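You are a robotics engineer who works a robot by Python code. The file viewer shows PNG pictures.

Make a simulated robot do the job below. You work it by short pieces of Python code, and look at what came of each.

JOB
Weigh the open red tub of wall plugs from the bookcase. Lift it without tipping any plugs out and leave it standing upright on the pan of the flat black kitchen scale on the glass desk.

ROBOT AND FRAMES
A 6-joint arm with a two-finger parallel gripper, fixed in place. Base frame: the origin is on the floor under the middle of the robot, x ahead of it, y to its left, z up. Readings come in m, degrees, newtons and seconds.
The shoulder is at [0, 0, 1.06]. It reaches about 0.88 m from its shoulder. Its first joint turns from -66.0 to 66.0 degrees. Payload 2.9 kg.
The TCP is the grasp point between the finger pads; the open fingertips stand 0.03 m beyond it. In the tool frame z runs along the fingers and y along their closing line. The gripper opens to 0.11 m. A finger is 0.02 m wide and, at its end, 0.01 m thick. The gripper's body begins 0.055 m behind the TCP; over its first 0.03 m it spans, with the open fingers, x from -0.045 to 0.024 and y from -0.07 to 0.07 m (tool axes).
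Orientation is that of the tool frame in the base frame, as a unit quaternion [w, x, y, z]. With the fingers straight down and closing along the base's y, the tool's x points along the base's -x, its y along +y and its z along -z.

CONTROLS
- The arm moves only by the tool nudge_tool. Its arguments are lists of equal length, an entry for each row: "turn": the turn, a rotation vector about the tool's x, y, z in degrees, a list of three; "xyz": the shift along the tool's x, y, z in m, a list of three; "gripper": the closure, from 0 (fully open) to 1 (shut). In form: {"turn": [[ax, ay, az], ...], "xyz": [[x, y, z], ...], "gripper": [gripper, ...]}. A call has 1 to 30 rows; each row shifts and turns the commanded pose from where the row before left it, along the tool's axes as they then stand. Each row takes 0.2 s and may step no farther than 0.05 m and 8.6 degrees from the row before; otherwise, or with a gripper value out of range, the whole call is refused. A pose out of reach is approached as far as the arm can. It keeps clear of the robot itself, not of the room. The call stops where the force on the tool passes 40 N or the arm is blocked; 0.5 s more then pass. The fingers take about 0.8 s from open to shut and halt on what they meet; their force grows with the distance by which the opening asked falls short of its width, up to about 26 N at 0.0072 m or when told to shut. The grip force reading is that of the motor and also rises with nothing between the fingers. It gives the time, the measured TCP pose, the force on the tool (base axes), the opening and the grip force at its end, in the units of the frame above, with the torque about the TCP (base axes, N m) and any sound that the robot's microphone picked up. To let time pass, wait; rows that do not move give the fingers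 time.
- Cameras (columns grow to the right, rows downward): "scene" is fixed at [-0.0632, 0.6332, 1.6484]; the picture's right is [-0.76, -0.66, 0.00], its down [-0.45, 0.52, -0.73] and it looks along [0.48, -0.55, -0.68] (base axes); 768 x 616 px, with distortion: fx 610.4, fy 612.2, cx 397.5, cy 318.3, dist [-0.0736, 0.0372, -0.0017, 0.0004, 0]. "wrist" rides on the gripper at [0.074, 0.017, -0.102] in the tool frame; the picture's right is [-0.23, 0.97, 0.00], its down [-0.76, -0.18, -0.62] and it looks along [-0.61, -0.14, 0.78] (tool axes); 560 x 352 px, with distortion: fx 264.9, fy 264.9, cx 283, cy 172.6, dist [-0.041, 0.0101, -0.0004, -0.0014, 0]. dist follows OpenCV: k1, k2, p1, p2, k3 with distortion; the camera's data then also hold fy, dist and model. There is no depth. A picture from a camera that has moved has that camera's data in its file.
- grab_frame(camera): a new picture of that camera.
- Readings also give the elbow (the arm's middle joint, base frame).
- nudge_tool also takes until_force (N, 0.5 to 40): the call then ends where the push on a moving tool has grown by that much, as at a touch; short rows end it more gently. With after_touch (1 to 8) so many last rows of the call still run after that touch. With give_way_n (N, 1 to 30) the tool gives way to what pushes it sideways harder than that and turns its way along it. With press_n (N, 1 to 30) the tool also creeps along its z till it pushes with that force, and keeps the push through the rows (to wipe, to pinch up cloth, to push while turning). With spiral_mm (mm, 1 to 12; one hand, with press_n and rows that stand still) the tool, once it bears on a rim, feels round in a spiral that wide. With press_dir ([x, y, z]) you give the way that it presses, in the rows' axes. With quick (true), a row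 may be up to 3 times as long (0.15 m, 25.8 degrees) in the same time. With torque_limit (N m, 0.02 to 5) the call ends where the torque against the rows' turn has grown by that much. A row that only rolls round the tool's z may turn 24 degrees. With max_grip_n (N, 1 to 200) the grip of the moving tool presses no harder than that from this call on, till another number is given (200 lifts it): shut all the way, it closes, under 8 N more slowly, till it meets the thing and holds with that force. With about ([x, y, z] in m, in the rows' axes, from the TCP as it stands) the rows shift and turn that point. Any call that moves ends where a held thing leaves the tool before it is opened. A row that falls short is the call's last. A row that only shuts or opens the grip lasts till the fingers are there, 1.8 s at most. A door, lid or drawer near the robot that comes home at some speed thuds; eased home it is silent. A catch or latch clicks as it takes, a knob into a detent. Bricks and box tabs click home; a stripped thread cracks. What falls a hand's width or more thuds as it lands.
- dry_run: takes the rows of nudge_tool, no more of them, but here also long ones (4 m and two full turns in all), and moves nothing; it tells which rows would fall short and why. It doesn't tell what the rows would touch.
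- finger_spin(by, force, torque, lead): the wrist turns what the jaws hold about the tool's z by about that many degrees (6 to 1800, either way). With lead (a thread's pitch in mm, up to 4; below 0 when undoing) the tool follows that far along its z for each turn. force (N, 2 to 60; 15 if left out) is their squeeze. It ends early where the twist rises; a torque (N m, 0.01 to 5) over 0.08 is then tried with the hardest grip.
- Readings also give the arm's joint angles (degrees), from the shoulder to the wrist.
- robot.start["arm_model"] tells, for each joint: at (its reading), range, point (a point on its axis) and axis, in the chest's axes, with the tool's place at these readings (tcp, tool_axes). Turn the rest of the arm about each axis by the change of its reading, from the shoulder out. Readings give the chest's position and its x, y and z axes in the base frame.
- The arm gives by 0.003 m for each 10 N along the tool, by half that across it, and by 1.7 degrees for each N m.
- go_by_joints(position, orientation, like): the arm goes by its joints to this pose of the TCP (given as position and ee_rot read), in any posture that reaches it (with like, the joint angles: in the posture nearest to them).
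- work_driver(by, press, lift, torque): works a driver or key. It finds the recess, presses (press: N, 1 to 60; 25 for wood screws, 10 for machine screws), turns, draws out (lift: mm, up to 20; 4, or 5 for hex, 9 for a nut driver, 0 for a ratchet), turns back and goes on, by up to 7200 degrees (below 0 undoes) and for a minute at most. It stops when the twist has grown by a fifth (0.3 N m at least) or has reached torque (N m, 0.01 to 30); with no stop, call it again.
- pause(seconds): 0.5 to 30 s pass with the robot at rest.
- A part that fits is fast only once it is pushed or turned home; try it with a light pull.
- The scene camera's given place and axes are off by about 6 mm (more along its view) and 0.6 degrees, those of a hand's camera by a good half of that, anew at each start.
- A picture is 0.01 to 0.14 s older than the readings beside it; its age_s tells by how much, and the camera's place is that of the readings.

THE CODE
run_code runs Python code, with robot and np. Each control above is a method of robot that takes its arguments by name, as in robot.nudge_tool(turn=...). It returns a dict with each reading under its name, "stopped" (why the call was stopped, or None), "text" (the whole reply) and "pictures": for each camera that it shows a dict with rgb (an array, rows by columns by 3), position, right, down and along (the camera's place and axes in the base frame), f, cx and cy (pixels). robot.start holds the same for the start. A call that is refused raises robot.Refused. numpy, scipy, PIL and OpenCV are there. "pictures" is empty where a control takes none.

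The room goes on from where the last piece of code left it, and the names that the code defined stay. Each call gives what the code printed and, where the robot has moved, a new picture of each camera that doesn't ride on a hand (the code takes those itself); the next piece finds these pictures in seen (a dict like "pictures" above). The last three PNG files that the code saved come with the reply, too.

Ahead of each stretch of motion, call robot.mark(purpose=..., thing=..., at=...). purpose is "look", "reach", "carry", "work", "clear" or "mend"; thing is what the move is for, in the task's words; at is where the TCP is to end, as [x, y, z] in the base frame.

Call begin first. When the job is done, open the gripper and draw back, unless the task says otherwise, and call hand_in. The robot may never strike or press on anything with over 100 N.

Request:
begin()

```text
The code runs in /workdir/runs/start0.
time_s: 0.0
position: [0.372, -0.1122, 1.2978]
ee_rot: [-0.001, 0.0, 1.0, -0.001]
contact_force: [-0.6, 0.1, 0.6]
wrist_torque: [-0.01, 0.02, 0.02]
width: 0.1101
grip_force: 0.0
joint angles: [16.7, 8.7, 0.0, 71.9, -0.4, 99.5, -16.3]
elbow: [0.0811, -0.0243, 1.4189]
chest position: [0.0009, -0.0007, 1.0598]
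chest axes: [[1.0, 0.0, 0.0], [0.0, 1.0, 0.0], [0.0, 0.0, 1.0]]
at 0 s; pictures: scene
```

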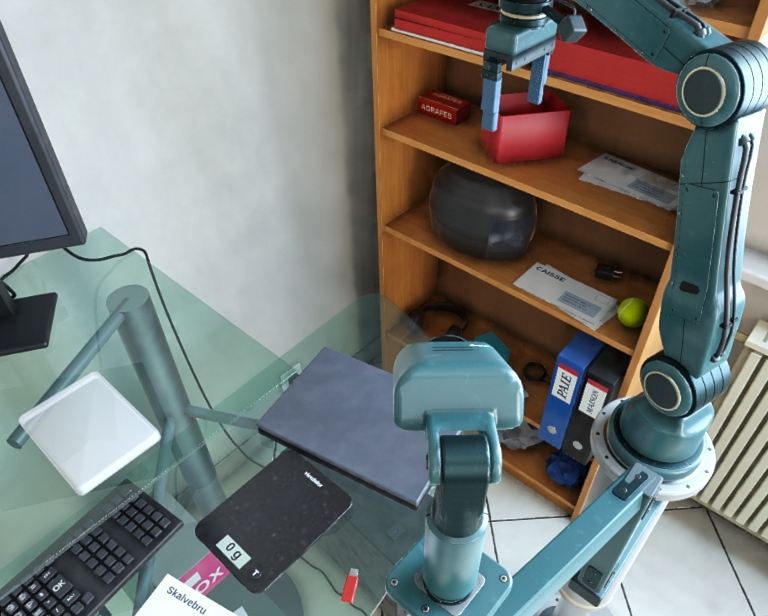

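```python
import pprint
from PIL import Image
s=robot.start
pprint.pprint({k:v for k,v in s.items() if k!='pictures'})
sc=robot.grab_frame(camera="scene")['pictures']['scene']
wr=robot.grab_frame(camera="wrist")['pictures']['wrist']
for p in (sc,wr): print({k:v for k,v in p.items() if k!='rgb'})
Image.fromarray(sc['rgb']).resize((1536,1232),Image.LANCZOS).save('scene.png')
Image.fromarray(wr['rgb']).resize((1120,704),Image.LANCZOS).save('wrist.png')
Image.fromarray(sc['rgb']).crop((370,0,700,260)).resize((1320,1040),Image.LANCZOS).save('crop.png')
sc0=sc; wr0=wr
```

```text
{'arm_model': {'at': [16.74, 8.67, 0.0, 71.86, -0.4, 99.45, -16.34],
               'axis': [[0.0, 0.0, -1.0],
                        [0.2881, 0.9576, 0.0],
                        [0.0, 0.0, 0.0],
                        [0.2881, 0.9576, 0.0],
                        [0.1576, -0.0474, -0.9864],
                        [0.2815, 0.9596, -0.0012],
                        [0.0, -0.0012, -1.0]],
               'point': [[0.0, 0.0, -0.119],
                         [0.0, 0.0, 0.0],
                         [0.0159, -0.0048, 0.1089],
                         [0.0805, -0.0242, 0.3586],
                         [0.3142, -0.0945, 0.4288],
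                         [0.3715, -0.1113, 0.4388],
                         [0.3715, -0.1114, 0.3728]],
               'range': [[-64.0, 64.0],
                         [-84.0, 118.0],
                         [0.0, 0.0],
                         [2.0, 147.0],
                         [-84.0, 84.0],
                         [-115.0, 115.0],
                         [-172.0, 172.0]],
               'slides': [False, False, False, False, False, False, False],
               'tcp': [0.3715, -0.1116, 0.2378],
               'tool_axes': [[-1.0, 0.0002, 0.0],
                             [0.0002, 1.0, -0.0012],
                             [0.0, -0.0012, -1.0]]},
 'chest axes': [[1.0, 0.0, 0.0], [0.0, 1.0, 0.0], [0.0, 0.0, 1.0]],
 'chest position': [0.0009, -0.0007, 1.0598],
 'contact_force': [-0.6, 0.1, 0.6],
 'ee_rot': [-0.001, 0.0, 1.0, -0.001],
 'elbow': [0.0811, -0.0243, 1.4189],
 'grip_force': 0.0,
 'joint angles': [16.7, 8.7, 0.0, 71.9, -0.4, 99.5, -16.3],
 'position': [0.372, -0.1122, 1.2978],
 'stopped': None,
 'text': 'time_s: 0.0\n'
         'position: [0.372, -0.1122, 1.2978]\n'
         'ee_rot: [-0.001, 0.0, 1.0, -0.001]\n'
         'contact_force: [-0.6, 0.1, 0.6]\n'
         'wrist_torque: [-0.01, 0.02, 0.02]\n'
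         'width: 0.1101\n'
         'grip_force: 0.0\n'
         'joint angles: [16.7, 8.7, 0.0, 71.9, -0.4, 99.5, -16.3]\n'
         'elbow: [0.0811, -0.0243, 1.4189]\n'
         'chest position: [0.0009, -0.0007, 1.0598]\n'
         'chest axes: [[1.0, 0.0, 0.0], [0.0, 1.0, 0.0], [0.0, 0.0, 1.0]]',
 'time_s': 0.0,
 'width': 0.1101,
 'wrist_torque': [-0.01, 0.02, 0.02]}
{'position': array([-0.0632,  0.6332,  1.6484]), 'right': array([-0.7552, -0.6555,  0.    ]), 'down': array([-0.4474,  0.5154, -0.7309]), 'along': array([ 0.4791, -0.5519, -0.6825]), 'f': 610.4, 'cx': 397.5, 'cy': 318.3, 'fy': 612.2, 'dist': array([-0.0736,  0.0372, -0.0017,  0.0004,  0.    ]), 'model': 'radial', 'age_s': 0.077}
{'position': array([ 0.2976, -0.0951,  1.3998]), 'right': array([ 0.2274,  0.9738, -0.0013]), 'down': array([ 0.7606, -0.1768,  0.6247]), 'along': array([ 0.6081, -0.143 , -0.7809]), 'f': 264.9, 'cx': 283.0, 'cy': 172.6, 'fy': 264.9, 'dist': array([-0.041 ,  0.0101, -0.0004, -0.0014,  0.    ]), 'model': 'radial', 'age_s': 0.097}
at 0 s; pictures: scene.png, wrist.png, crop.png
```

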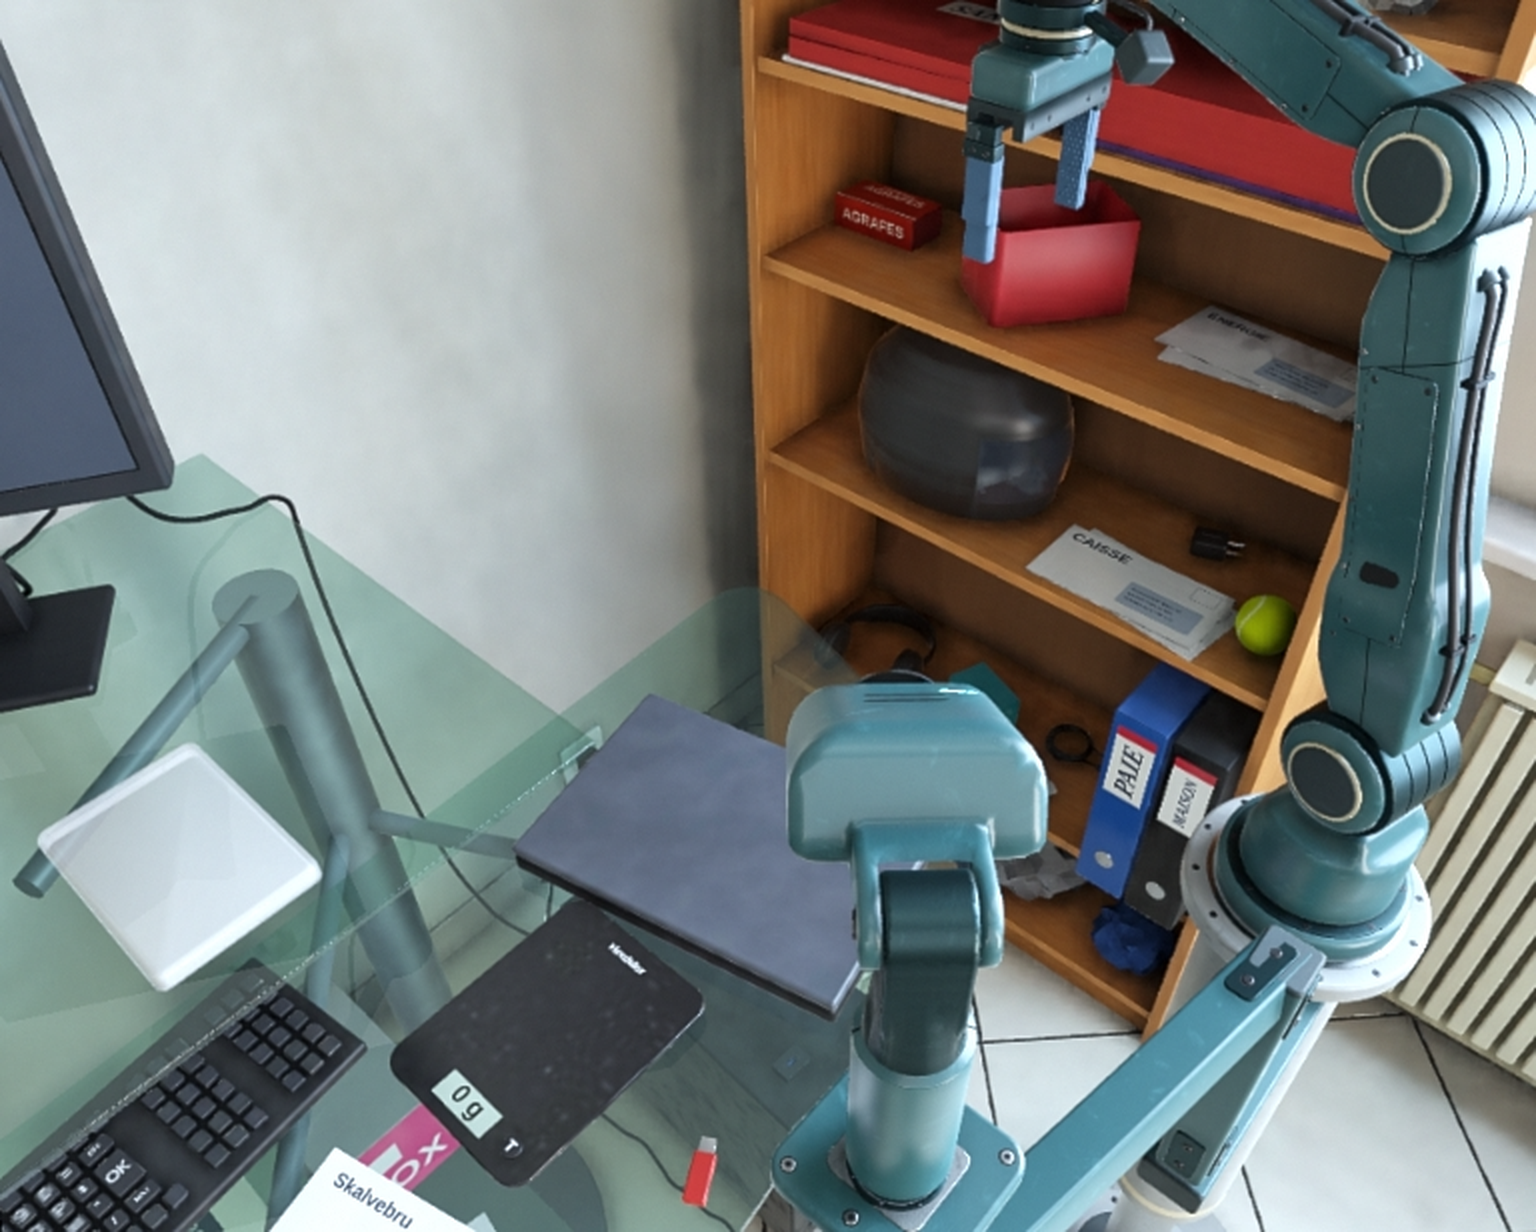

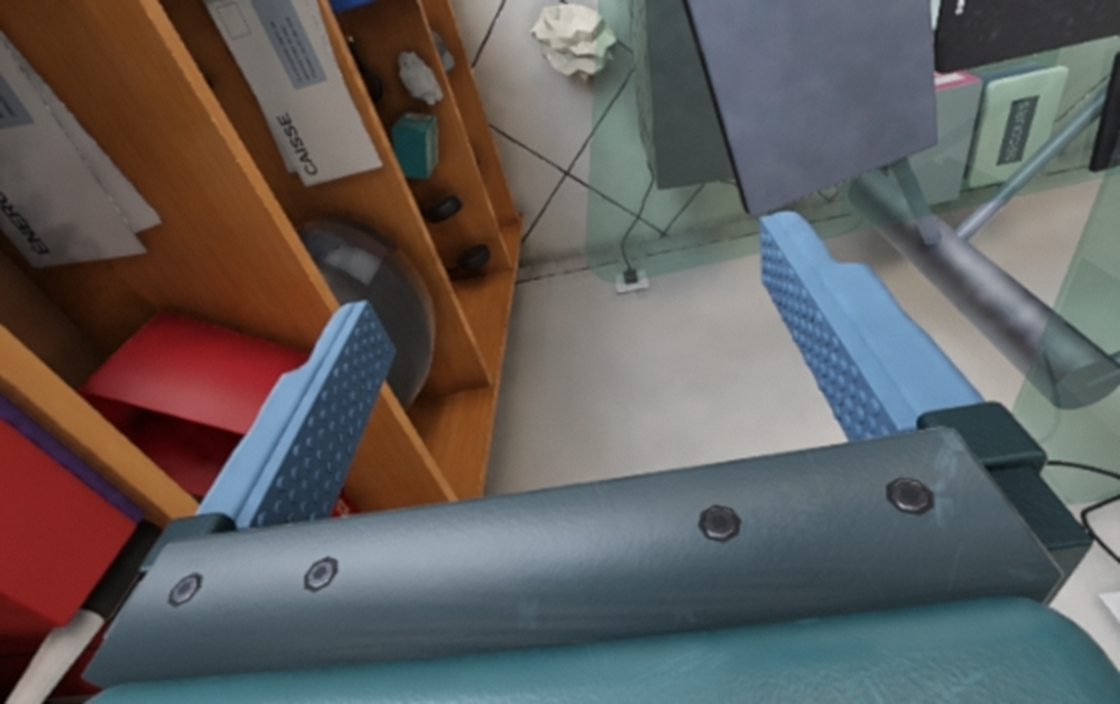

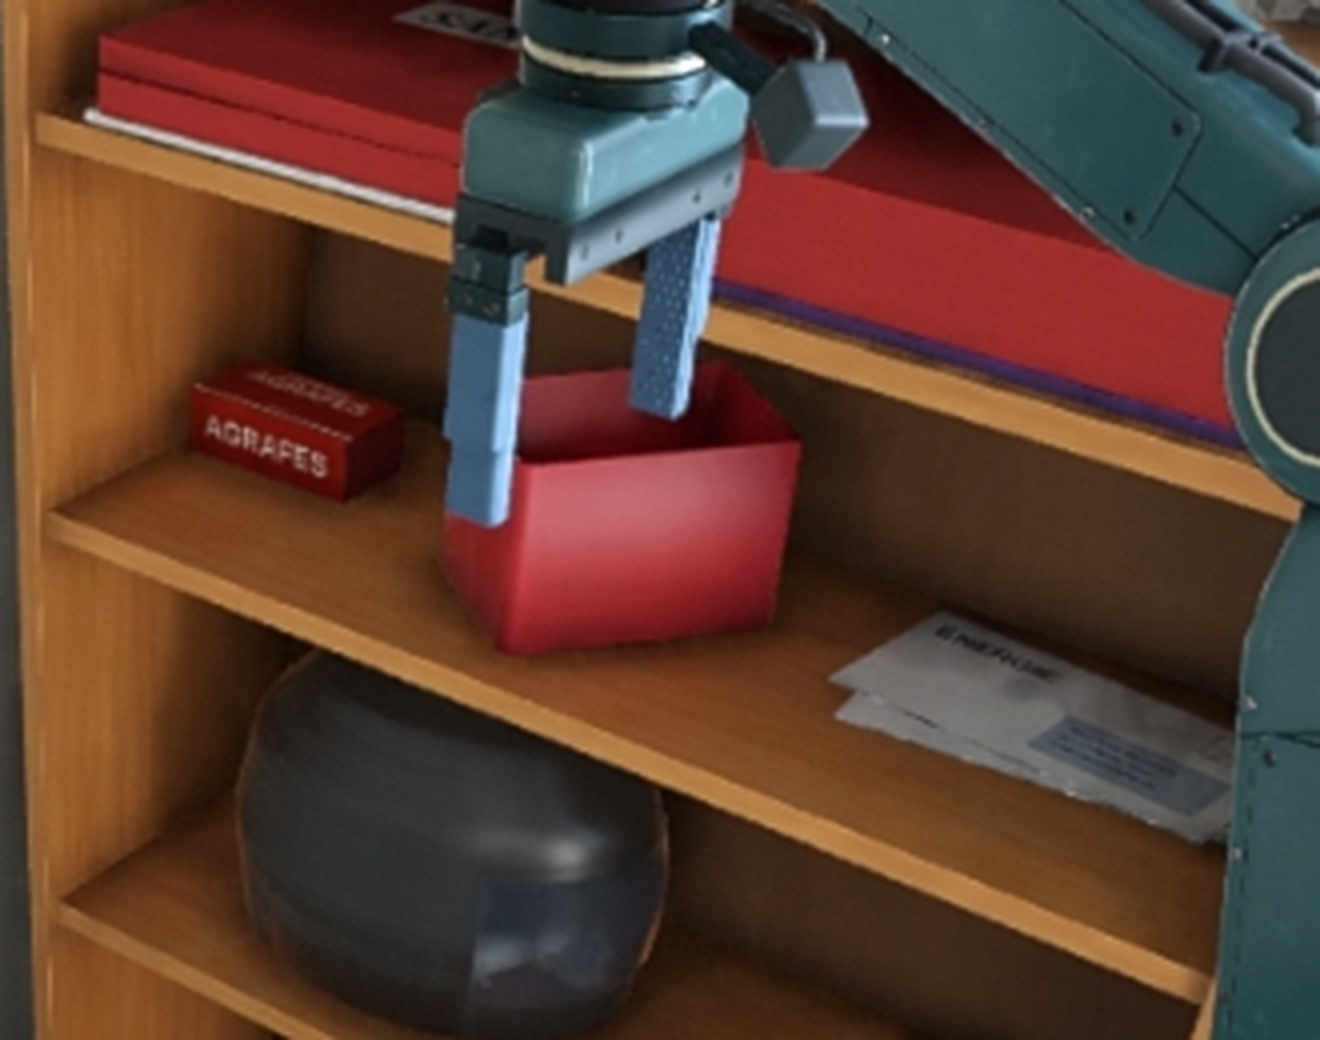

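```python
import cv2
from PIL import ImageDraw
from scipy.spatial.transform import Rotation as Rot
def KD(p):
    return np.array([[p['f'],0,p['cx']],[0,p.get('fy',p['f']),p['cy']],[0,0,1.]]), np.array(p['dist'],float)
def ray(p,uv):
    K,D=KD(p)
    n=cv2.undistortPointsIter(np.array([[uv]],float),K,D,None,None,(3,100,1e-10))[0,0]
    d=n[0]*p['right']+n[1]*p['down']+p['along']
    return np.array(p['position']),d/np.linalg.norm(d)
def proj(p,X):
    K,D=KD(p); X=np.atleast_2d(X)-p['position']
    c=np.stack([X@p['right'],X@p['down'],X@p['along']],1)
    return cv2.projectPoints(c,np.zeros(3),np.zeros(3),K,D)[0][:,0]
def tri(*obs):
    A=np.zeros((3,3));b=np.zeros(3);rs=[ray(p,uv) for p,uv in obs]
    for o,d in rs:
        M=np.eye(3)-np.outer(d,d);A+=M;b+=M@o
    X=np.linalg.solve(A,b)
    return X.round(4),[round(float(np.linalg.norm(np.cross(X-o,d))),4) for o,d in rs]
def atz(p,uv,z):
    o,d=ray(p,uv); return o+d*(z-o[2])/d[2]
def zoom(p,box,k,name,gamma=1.0,step=10):
    a=p['rgb'].astype(float)/255
    im=Image.fromarray((255*a**gamma).astype(np.uint8)).crop(box)
    im=im.resize((im.width*k,im.height*k),Image.BICUBIC)
    d=ImageDraw.Draw(im)
    for u in range((box[0]//step+1)*step,box[2],step):
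        x=(u-box[0]+.5)*k; d.line([x,0,x,8],fill='yellow'); d.text((x-8,10),str(u),fill='yellow')
    for v in range((box[1]//step+1)*step,box[3],step):
        y=(v-box[1]+.5)*k; d.line([0,y,8,y],fill='yellow'); d.text((10,y-5),str(v),fill='yellow')
    im.save(name); return im
zoom(sc0,(460,70,600,180),9,'a.png',0.7)
zoom(wr0,(0,90,200,290),6,'b.png',0.7)
zoom(wr0,(330,0,560,130),6,'c.png',0.7)
```

```text
at 0 s; pictures: a.png, b.png, c.png
```

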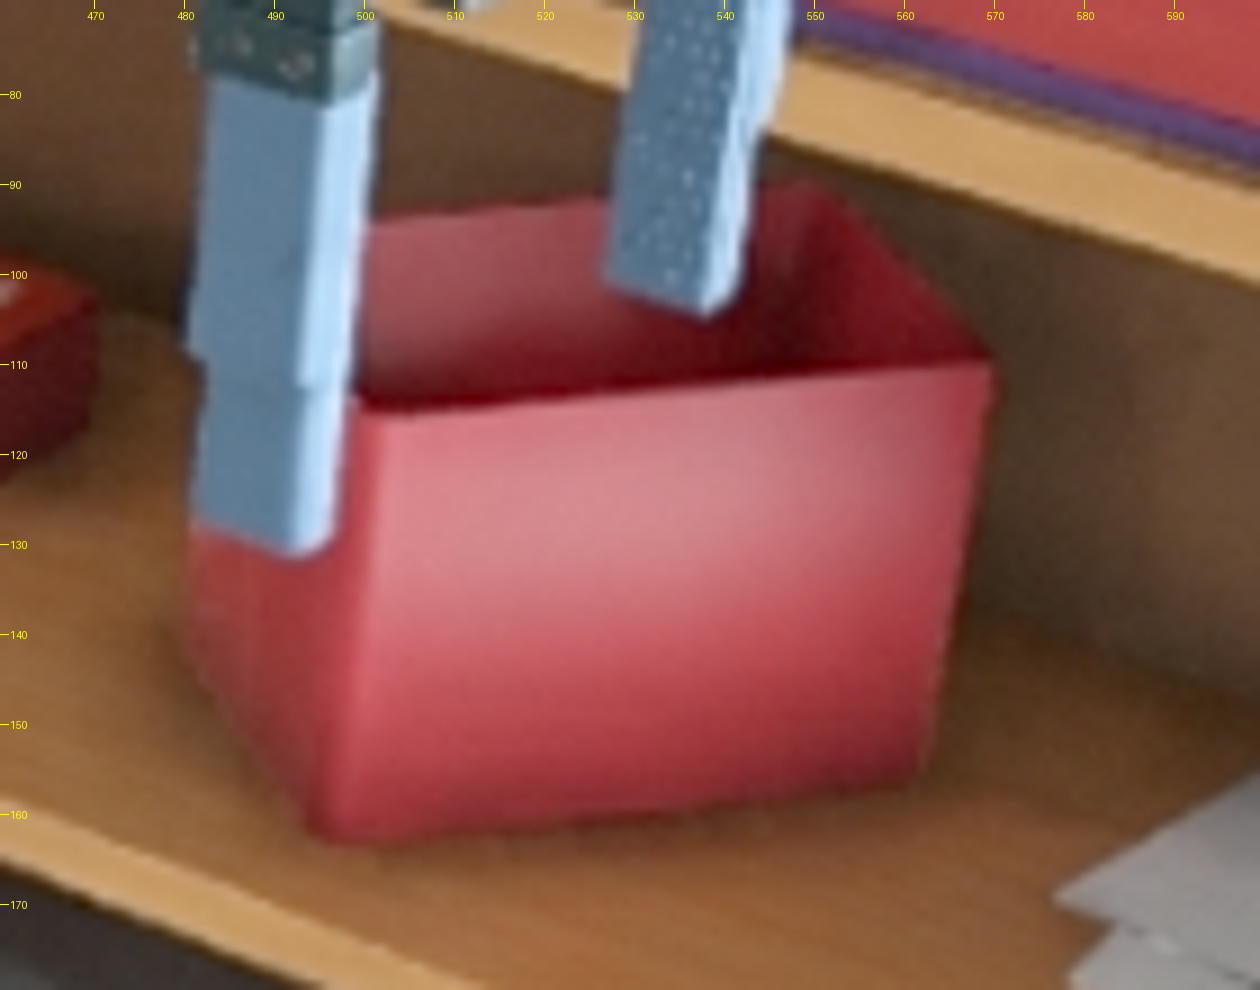

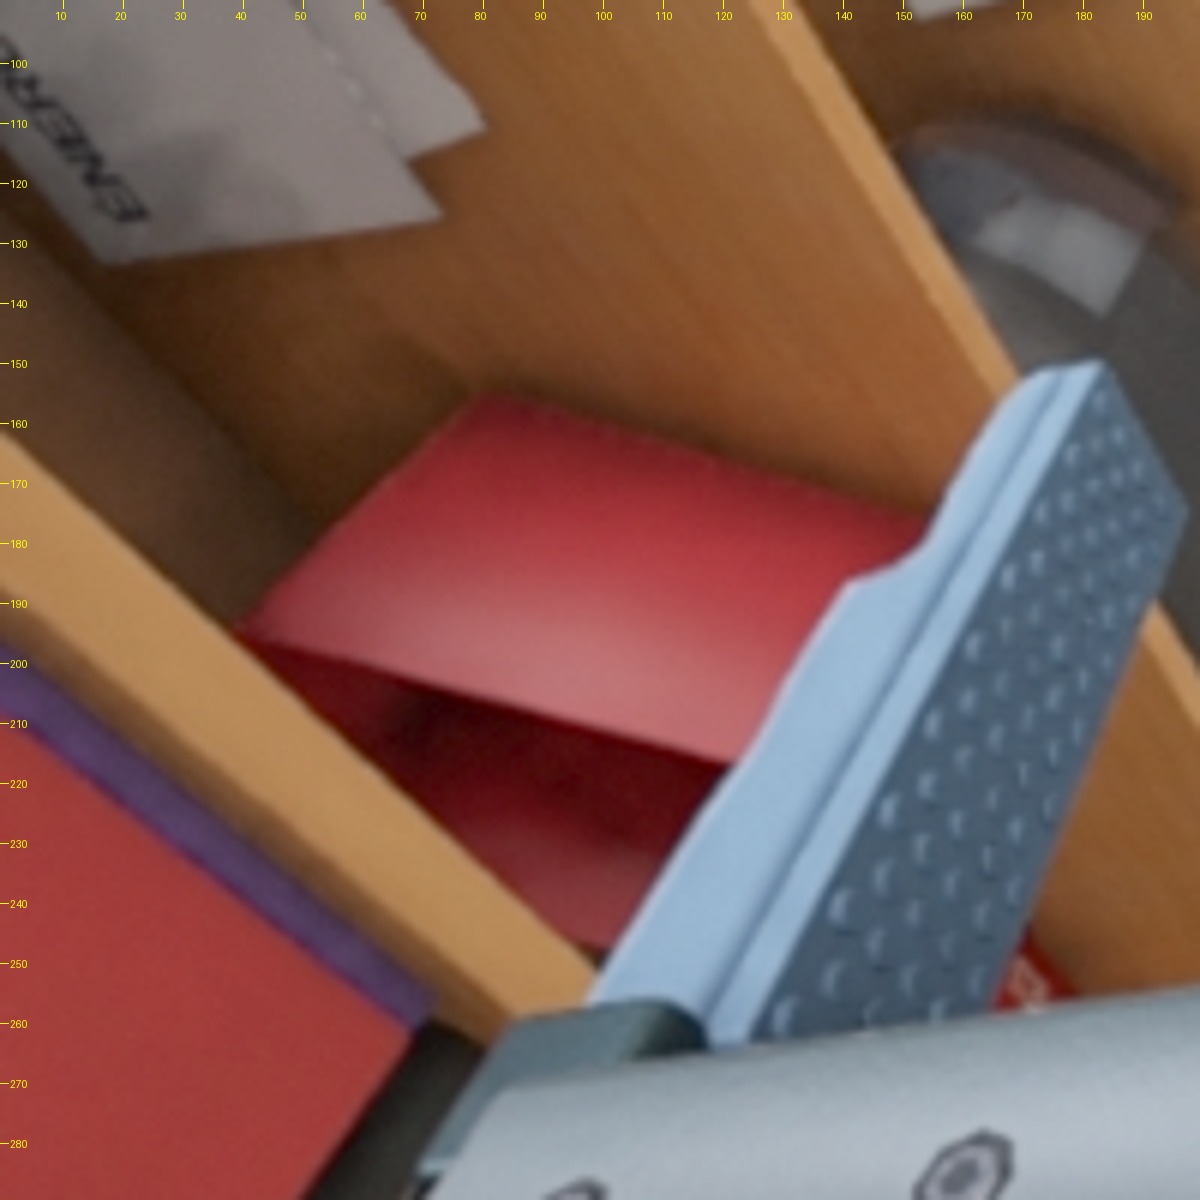

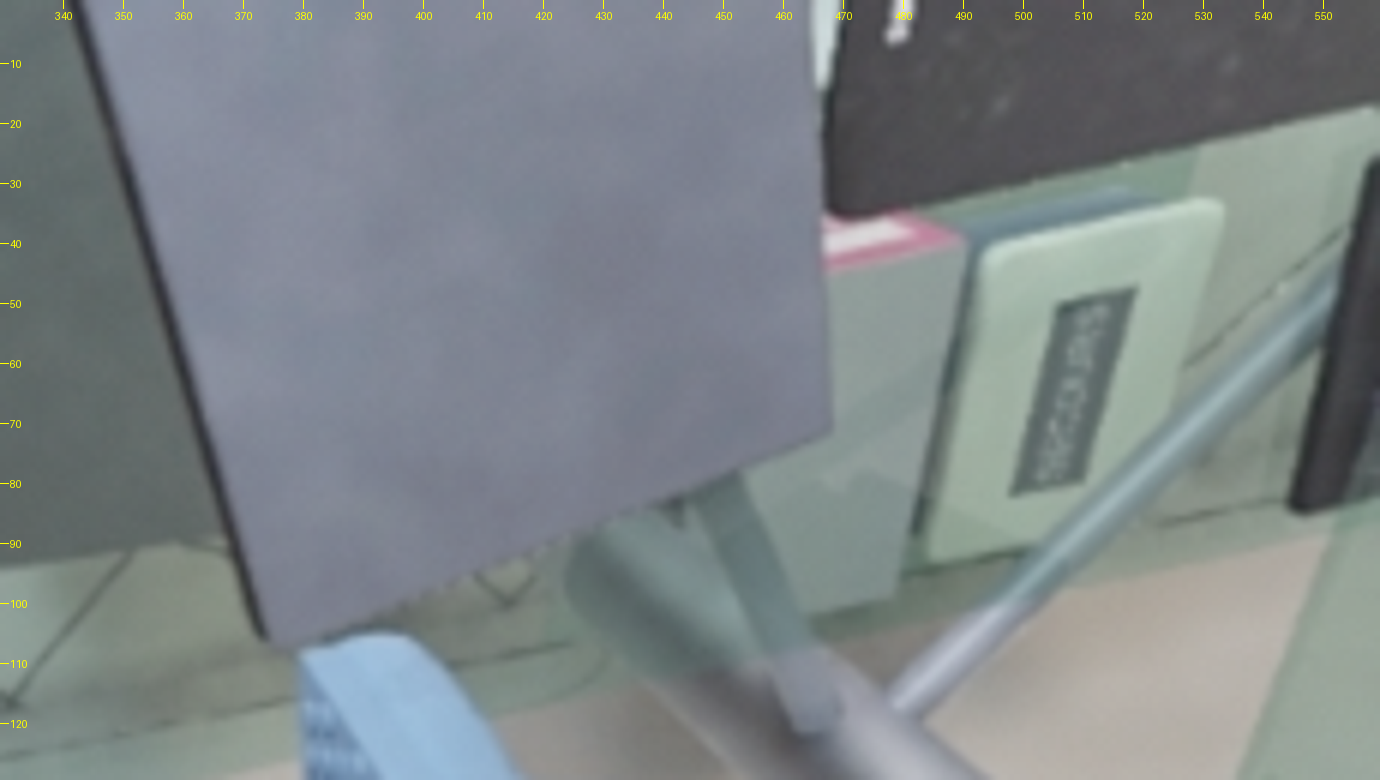

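```python
zoom(sc0,(180,330,450,610),5,'a.png',0.7)
zoom(sc0,(490,130,700,340),6,'b.png',0.7)
zoom(sc0,(360,0,520,260),5,'c.png',0.7)
print('tub top corner',tri((sc0,(569.7,109.7)),(wr0,(38,194.5))))
print('tub bottom corner',tri((sc0,(561.5,157)),(wr0,(81,154.5))))
print('env1',tri((sc0,(576.7,169)),(wr0,(73.3,125.5))))
print('env2',tri((sc0,(578,178.5)),(wr0,(81,111))))
print('env3',tri((sc0,(605,152.5)),(wr0,(17,133.5))))
print('laptop1',tri((sc0,(325,347)),(wr0,(375,108))))
print('laptop2',tri((sc0,(257,423)),(wr0,(468,71))))
```

```text
tub top corner (array([ 0.4979, -0.5839,  1.0743]), [0.0059, 0.0059])
tub bottom corner (array([ 0.4861, -0.5571,  0.9748]), [0.0082, 0.0082])
env1 (array([ 0.427 , -0.5211,  0.9803]), [0.0066, 0.0066])
env2 (array([ 0.4062, -0.489 ,  0.9786]), [0.0067, 0.0067])
env3 (array([ 0.4216, -0.6556,  0.9676]), [0.0054, 0.0054])
laptop1 (array([0.6345, 0.0692, 0.751 ]), [0.0096, 0.0096])
laptop2 (array([0.5832, 0.2905, 0.7578]), [0.009, 0.009])
at 0 s; pictures: a.png, b.png, c.png
```

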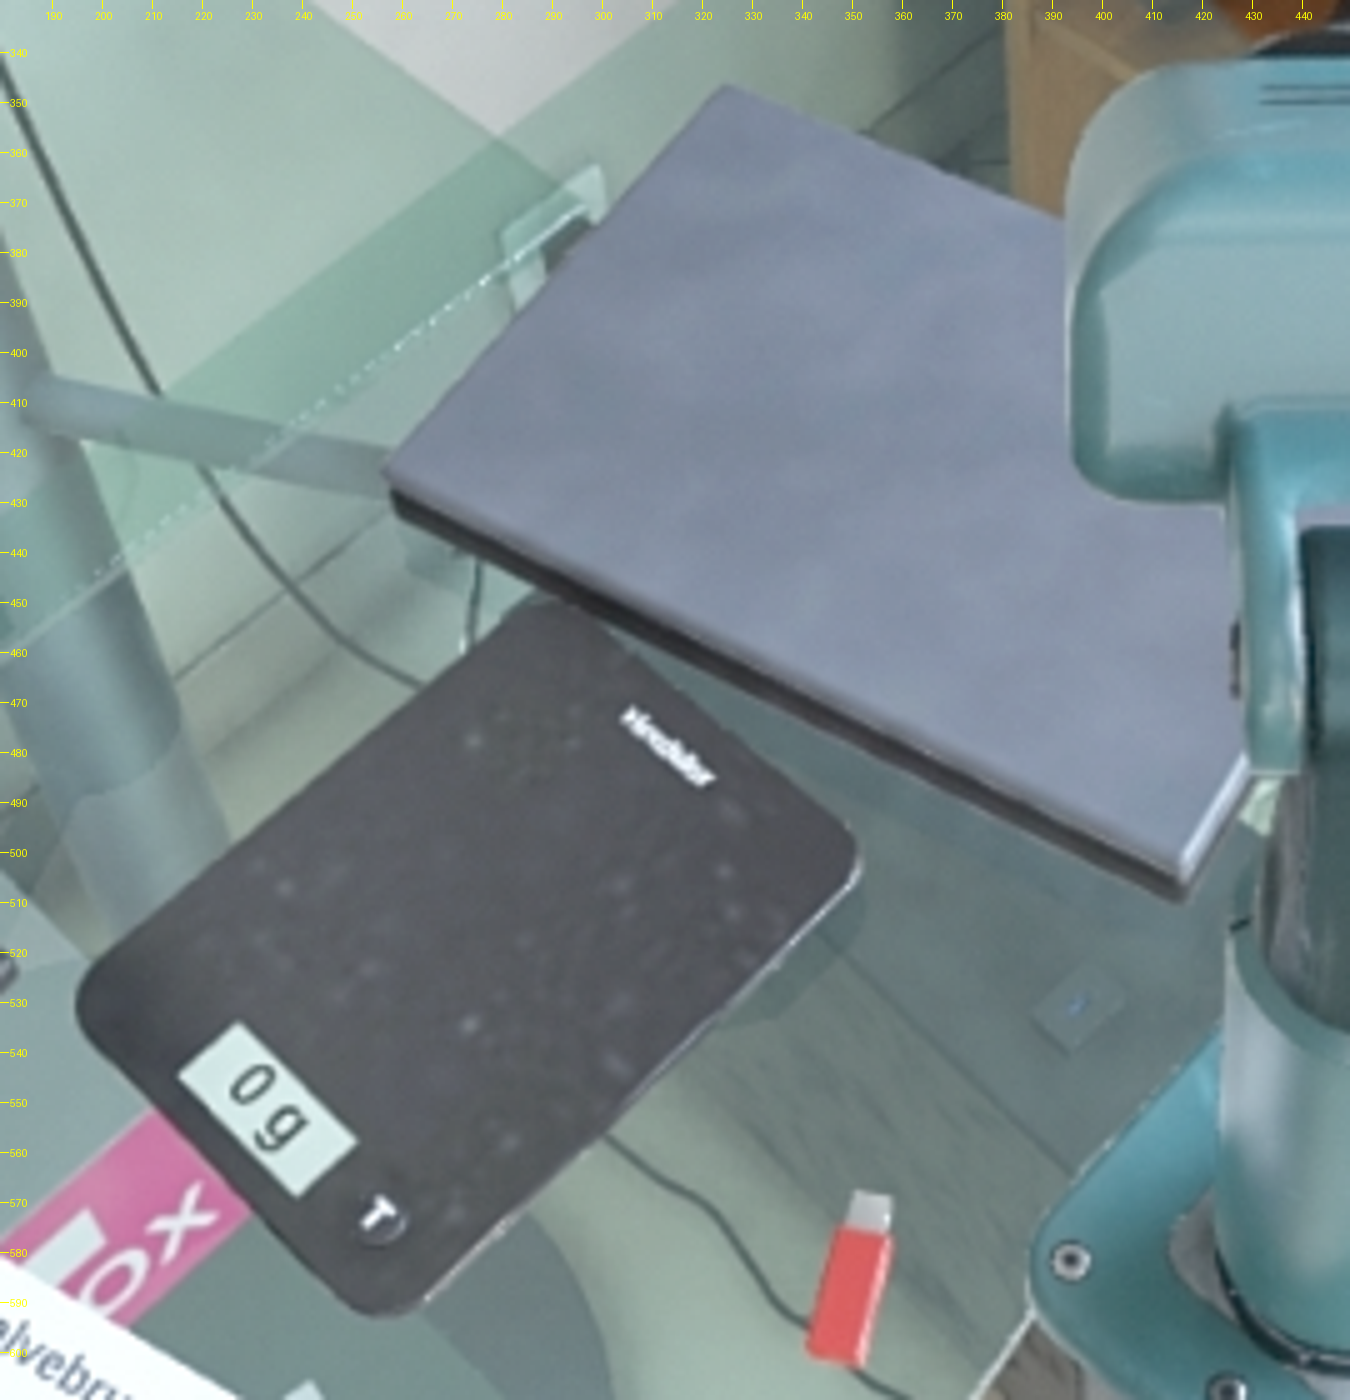

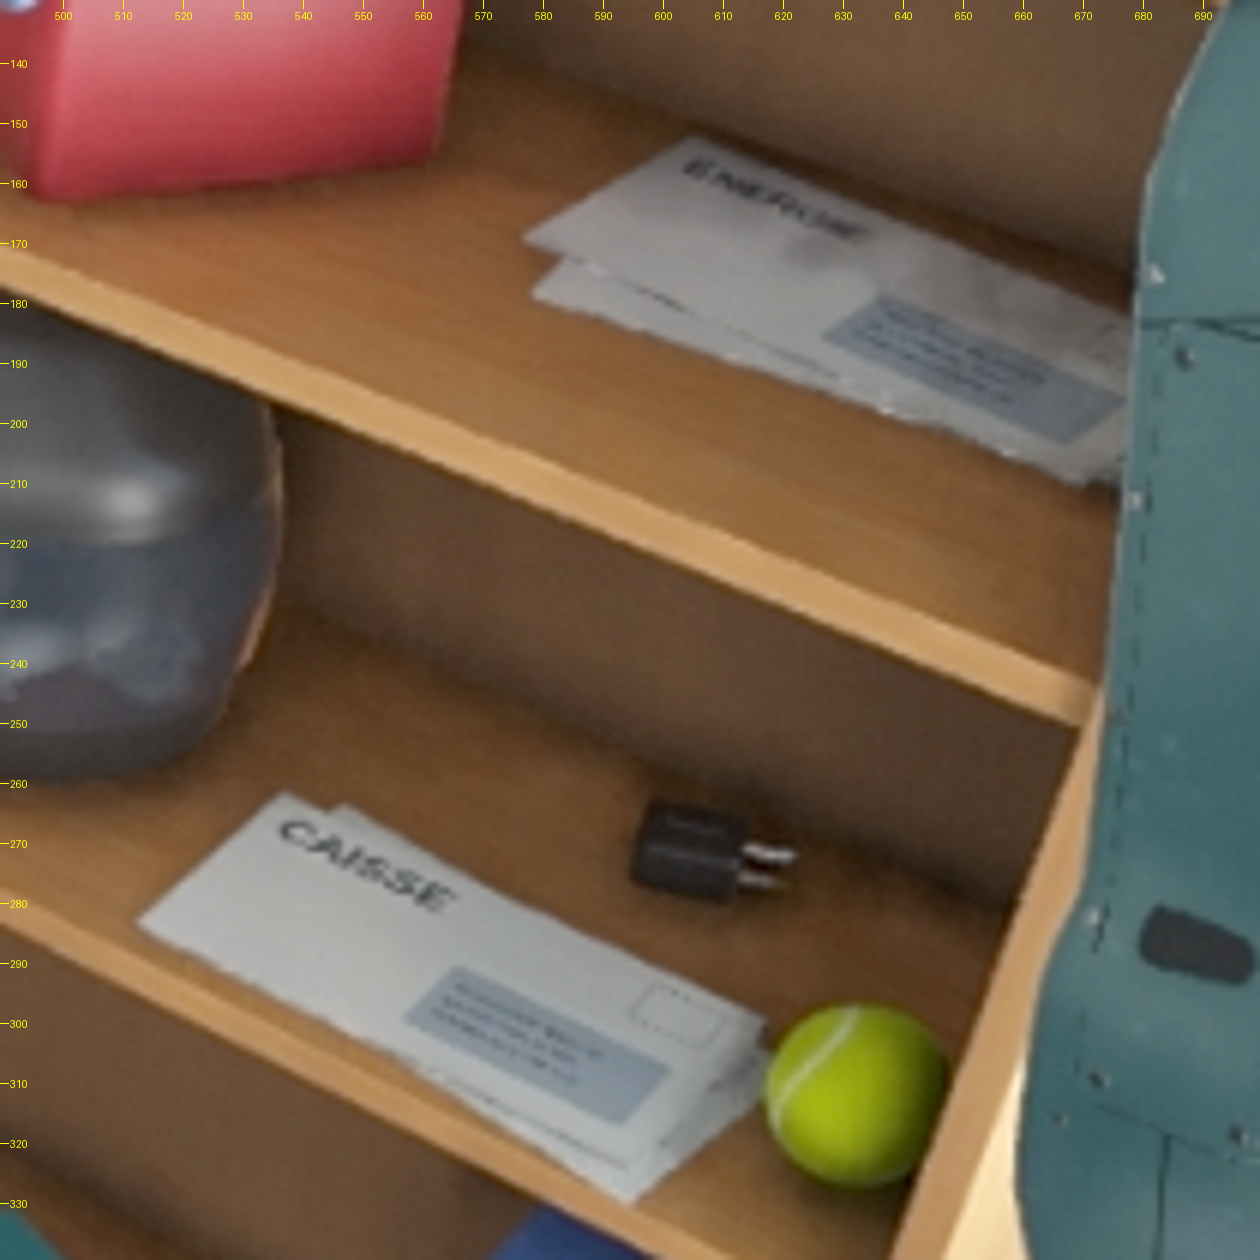

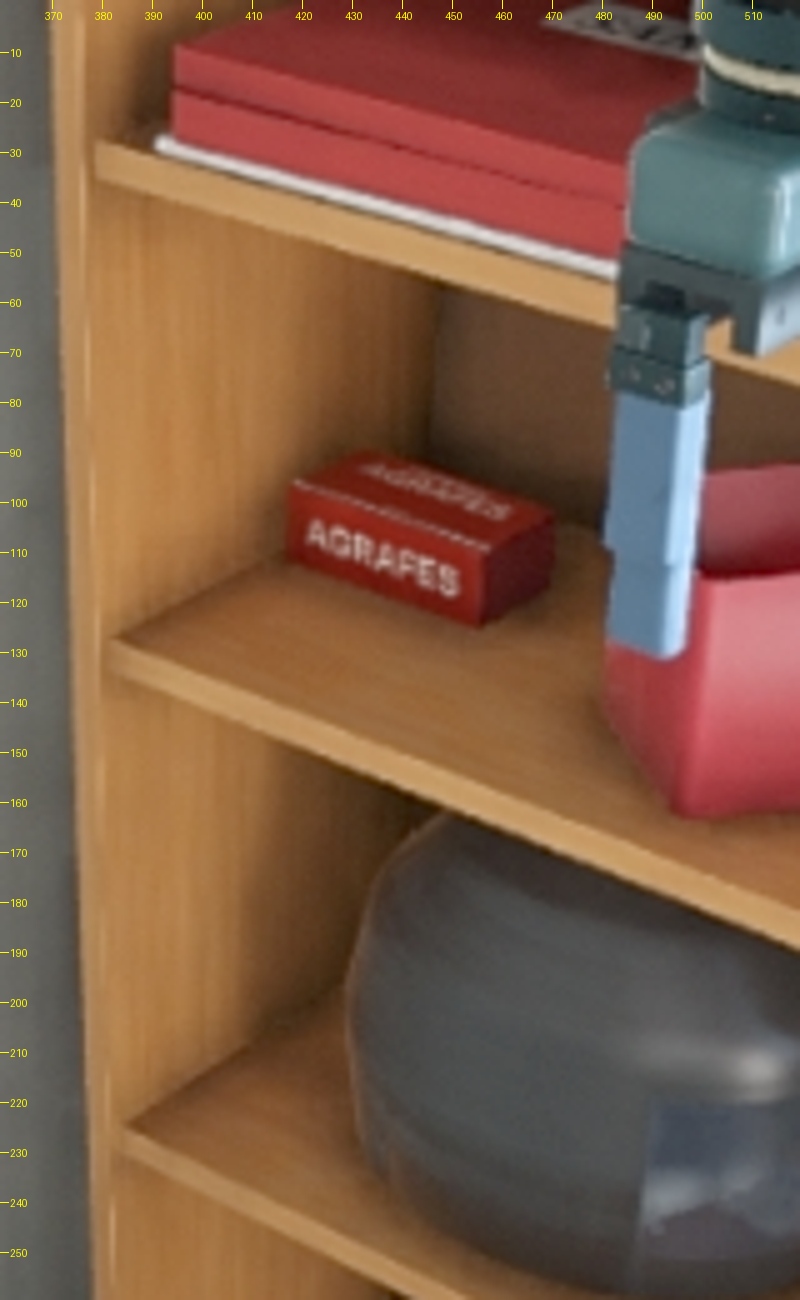

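```python
zoom(wr0,(90,0,280,130),7,'a.png',0.7)
zoom(wr0,(150,100,300,270),7,'b.png',0.7)
zoom(wr0,(360,90,560,270),6,'c.png',0.8)
def Rq(q): return Rot.from_quat([q[1],q[2],q[3],q[0]]).as_matrix()
R0=Rq(s['ee_rot']);P0=np.array(s['position'])
for pt in [(.01,-.055,.03),(-.01,-.055,.03),(.01,-.065,.03),(.01,.055,.03),(-.01,.055,.03),(.01,.065,.03),(-.01,.065,.03)]:
    X=P0+R0@np.array(pt); print(pt,proj(sc0,X).round(1),proj(wr0,X).round(1))
print(proj(sc0,[[0,0,1.06],[0.0811,-0.0243,1.4189],[0,0,0.941],wr0['position']]))
```

```text
(0.01, -0.055, 0.03) [[533.4 100.8]] [[187.  136.8]]
(-0.01, -0.055, 0.03) [[522.   97.2]] [[201.3 163.8]]
(0.01, -0.065, 0.03) [[536.9  98.8]] [[171.4 140.2]]
(0.01, 0.055, 0.03) [[491.9 125.5]] [[381.9  95.4]]
(-0.01, 0.055, 0.03) [[480.1 121.3]] [[382.1 128.3]]
(0.01, 0.065, 0.03) [[487.8 127.9]] [[401.5  91.4]]
(-0.01, 0.065, 0.03) [[476.  123.7]] [[400.  124.9]]
[[680.24585289 376.28374   ]
 [723.46020576  78.61977724]
 [653.73443045 431.67550771]
 [562.72655772  30.96999339]]
at 0 s; pictures: a.png, b.png, c.png
```

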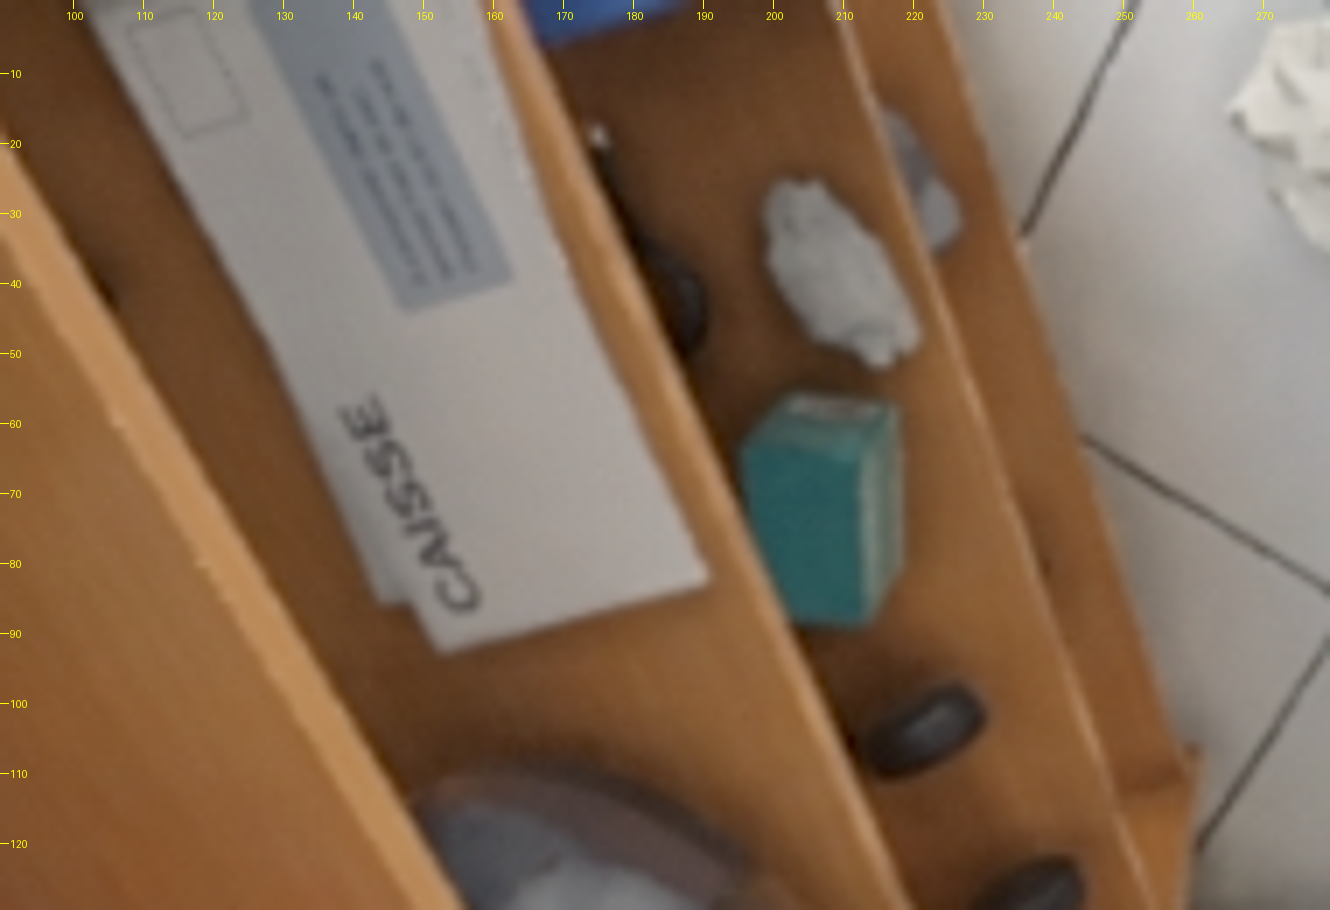

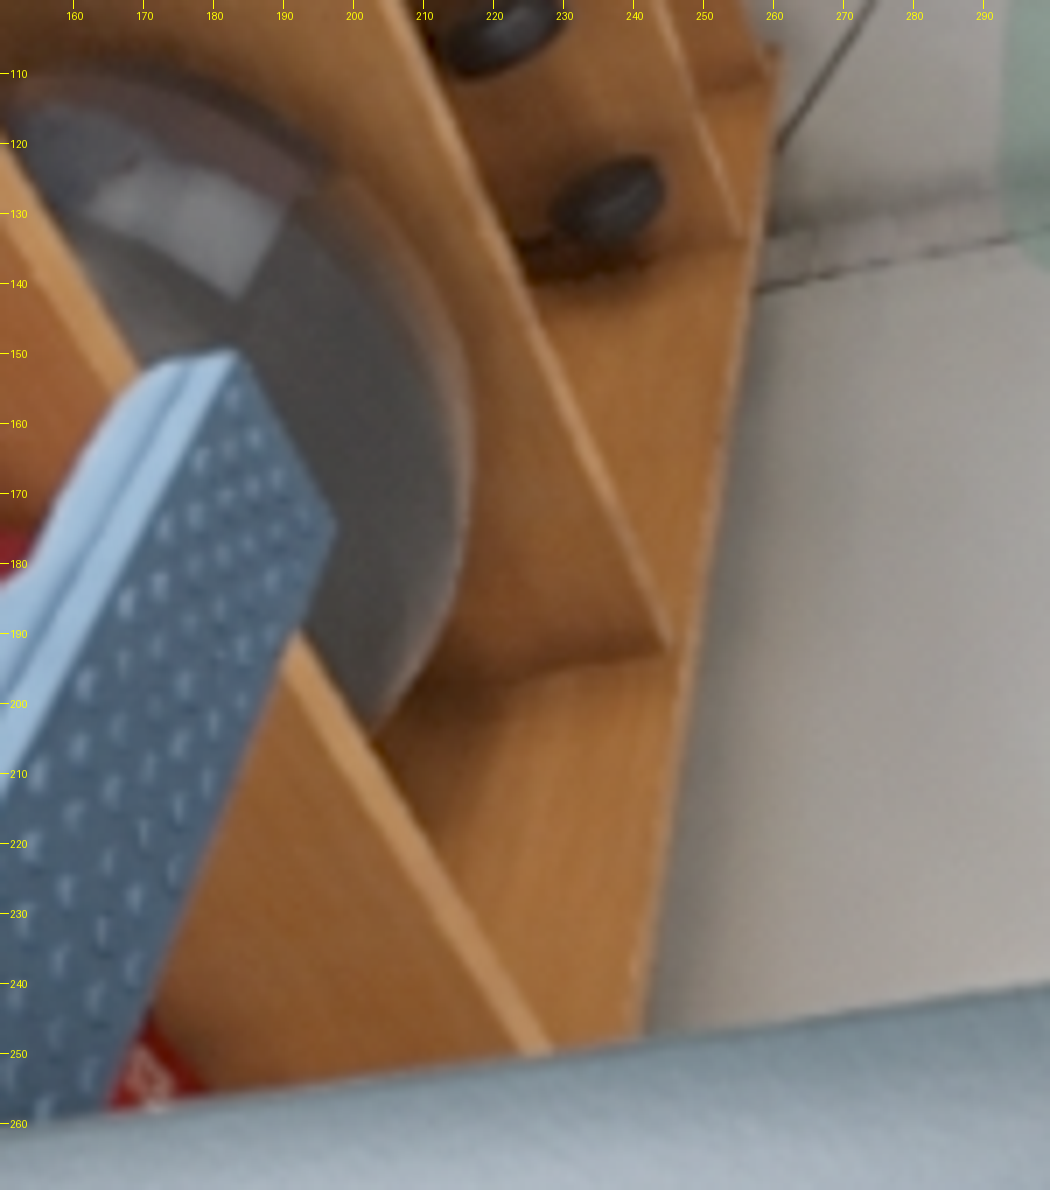

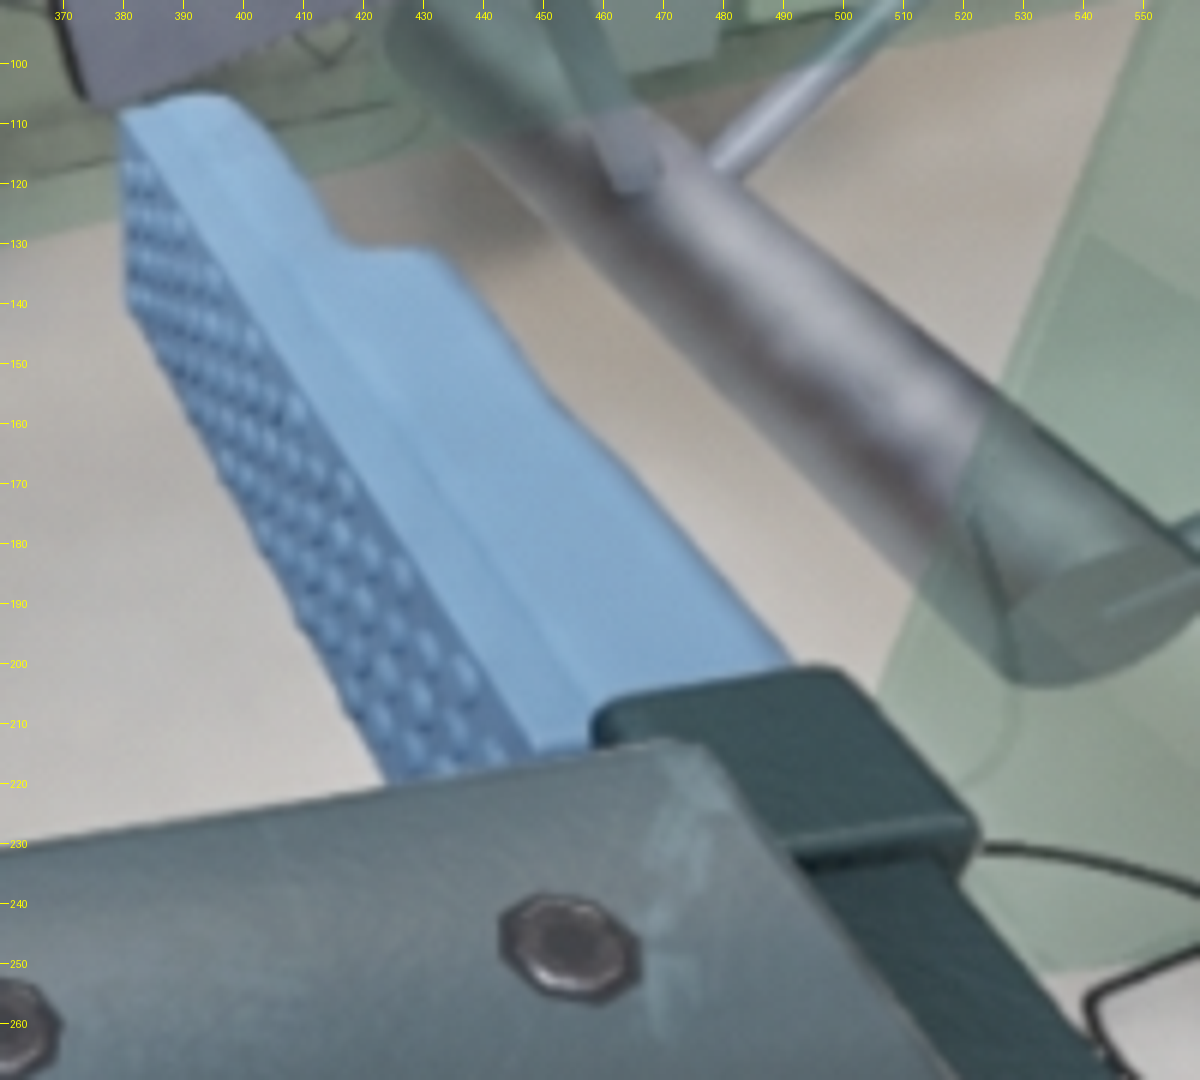

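```python
from scipy.optimize import least_squares
def adj_scene(p,x):
    q=dict(p);R=Rot.from_rotvec(x[3:6]).as_matrix()
    q['position']=p['position']+x[:3]
    for k in('right','down','along'):q[k]=R@p[k]
    return q
def adj_wrist(p,x): # x in camera axes
    q=dict(p);C=np.stack([p['right'],p['down'],p['along']],1)
    q['position']=p['position']+C@x[:3]
    C2=C@Rot.from_rotvec(x[3:6]).as_matrix()
    q['right'],q['down'],q['along']=C2.T
    return q
M={'tubtop':((569.7,109.7),(38,194.5),1),'tubbot':((561.5,157),(81,154.5),2),
'env1':((576.7,169),(73.3,125.5),.7),'env2':((578,178.5),(81,111),.7),'env3':((605,152),(17,133.5),1),
'lap1':((324.5,346.5),(375,108),1.5),'lap2':((256,423),(468,71),1),
'c1':((512.3,283),(191,82.3),.7),'c2':((537,261.3),(152.5,93.2),.7),'c3':((547,263.3),(143.7,86),.7),
'w1':((557,299.3),(162.7,39.7),.7),'w2':((565.3,290.5),(148,44.5),.7),
'shC':((385,224.5),(244.5,192.5),1.5),'logo':((304.5,472),(479,7),1.5),'scalec':((289.5,449.5),(469,34.5),2)}
F=[((.01,-.055),(538,105),(183,149.3)),((-.01,-.055),(526.7,101),(197.5,175)),((.01,.055),(496.3,129.5),(379.3,108)),((-.01,.055),None,(380.5,140)),((.01,.065),(492.3,132),None),((-.01,.065),(480.7,127.7),None)]
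names=list(M)
def res(x):
    a=adj_scene(sc0,x[:6]);b=adj_wrist(wr0,x[6:12]);zt=x[12];r=[]
    r+=list(x[:3]/.006)+list(x[3:6]/np.radians(.5))+list(x[6:9]/.0035)+list(x[9:12]/np.radians(.35))+[(zt-.03)/.003]
    X=x[13:].reshape(-1,3)
    for n,P in zip(names,X):
        u,v,sg=M[n]; r+=list((proj(a,P)[0]-u)/sg)+list((proj(b,P)[0]-v)/sg)
    for t,u,v in F:
        P=P0+R0@np.array([*t,zt])
        if u:r+=list((proj(a,P)[0]-u)/1.)
        if v:r+=list((proj(b,P)[0]-v)/1.5)
    D=dict(zip(names,X))
    r+=[(D['env1'][2]-D['env3'][2])/.002,(D['env1'][2]-D['env2'][2]-.002)/.002,(D['lap1'][2]-D['lap2'][2])/.001,(D['c1'][2]-D['c2'][2])/.001,(D['c1'][2]-D['w1'][2])/.001,(D['c1'][2]-D['w2'][2])/.001,(D['c1'][2]-D['shC'][2]-.004)/.003,(D['logo'][2]-D['scalec'][2])/.002]
    return np.array(r)
x0=np.r_[np.zeros(12),.03,np.concatenate([tri((sc0,M[n][0]),(wr0,M[n][1]))[0] for n in names])]
o=least_squares(res,x0,x_scale=.01)
print(o.cost,o.x[:3].round(4),np.degrees(o.x[3:6]).round(2),o.x[6:9].round(4),np.degrees(o.x[9:12]).round(2),o.x[12])
cov=np.linalg.inv(o.jac.T@o.jac);sd=np.sqrt(np.diag(cov))
for n,P,e in zip(names,o.x[13:].reshape(-1,3),sd[13:].reshape(-1,3)):print(n,P.round(4),e.round(4))
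print(o.fun.round(1))
XS=o.x[:6].copy();XW=o.x[6:12].copy()
A=adj_scene(sc0,XS);B=adj_wrist(wr0,XW)
```

```text
4.538500013391423 [ 0.0009 -0.0021  0.0031] [ 0.03 -0.37  0.35] [ 0.0024 -0.0054  0.    ] [ 0.19 -0.24  0.03] 0.02829205161462452
tubtop [ 0.4677 -0.508   1.1178] [0.0079 0.0176 0.0109]
tubbot [ 0.47   -0.5123  1.0077] [0.0092 0.0195 0.0154]
env1 [ 0.4149 -0.4794  1.0122] [0.0033 0.0077 0.0068]
env2 [ 0.3959 -0.4506  1.0099] [0.003  0.007  0.0067]
env3 [ 0.4046 -0.5872  1.0124] [0.0036 0.0101 0.0071]
lap1 [0.6337 0.0718 0.7594] [0.0051 0.0037 0.0067]
lap2 [0.5856 0.2921 0.7595] [0.0045 0.0036 0.0066]
c1 [ 0.4681 -0.3741  0.7378] [0.0039 0.0055 0.0081]
c2 [ 0.4696 -0.4843  0.7378] [0.0041 0.0067 0.0082]
c3 [ 0.4481 -0.4978  0.735 ] [0.0045 0.0085 0.0103]
w1 [ 0.3598 -0.394   0.7377] [0.0032 0.0056 0.0081]
w2 [ 0.3609 -0.433   0.7378] [0.0032 0.0061 0.0082]
shC [ 0.8611 -0.3628  0.7337] [0.0091 0.0073 0.0086]
logo [0.451  0.2985 0.7468] [0.0041 0.0038 0.0069]
scalec [0.5041 0.2858 0.747 ] [0.0049 0.0042 0.007 ]
[ 0.2 -0.3  0.5  0.1 -0.7  0.7  0.7 -1.5  0.   0.6 -0.7  0.1 -0.6  0.6
 -0.   0.3  0.2 -0.1 -0.  -0.1 -0.   0.1  0.1  0.   0.1 -0.2 -0.2 -0.
 -0.2 -0.2  0.3 -0.2  0.1  0.3 -0.2  0.5  0.2  0.2  0.4 -0.   0.4  0.1
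  0.4 -0.1  0.4 -0.4  0.1 -0.3 -0.2  0.   0.   0.   0.  -0.1 -0.4  0.1
 -0.3 -0.2 -0.1 -0.1 -0.2  0.1 -0.   0.2  0.1 -0.2 -0.3  0.  -0.3 -0.1
  0.2 -0.3  0.   0.1 -0.3  0.2 -0.4  0.  -0.   0.3  0.   0.2 -0.   0.2
 -0.1 -0.3  0.1  0.1 -0.1 -0.2  0.  -0.1  0.2 -0.1 -0.   0.1  0.   0.
 -0.1]
at 0 s; pictures: none, as the robot has not moved
```

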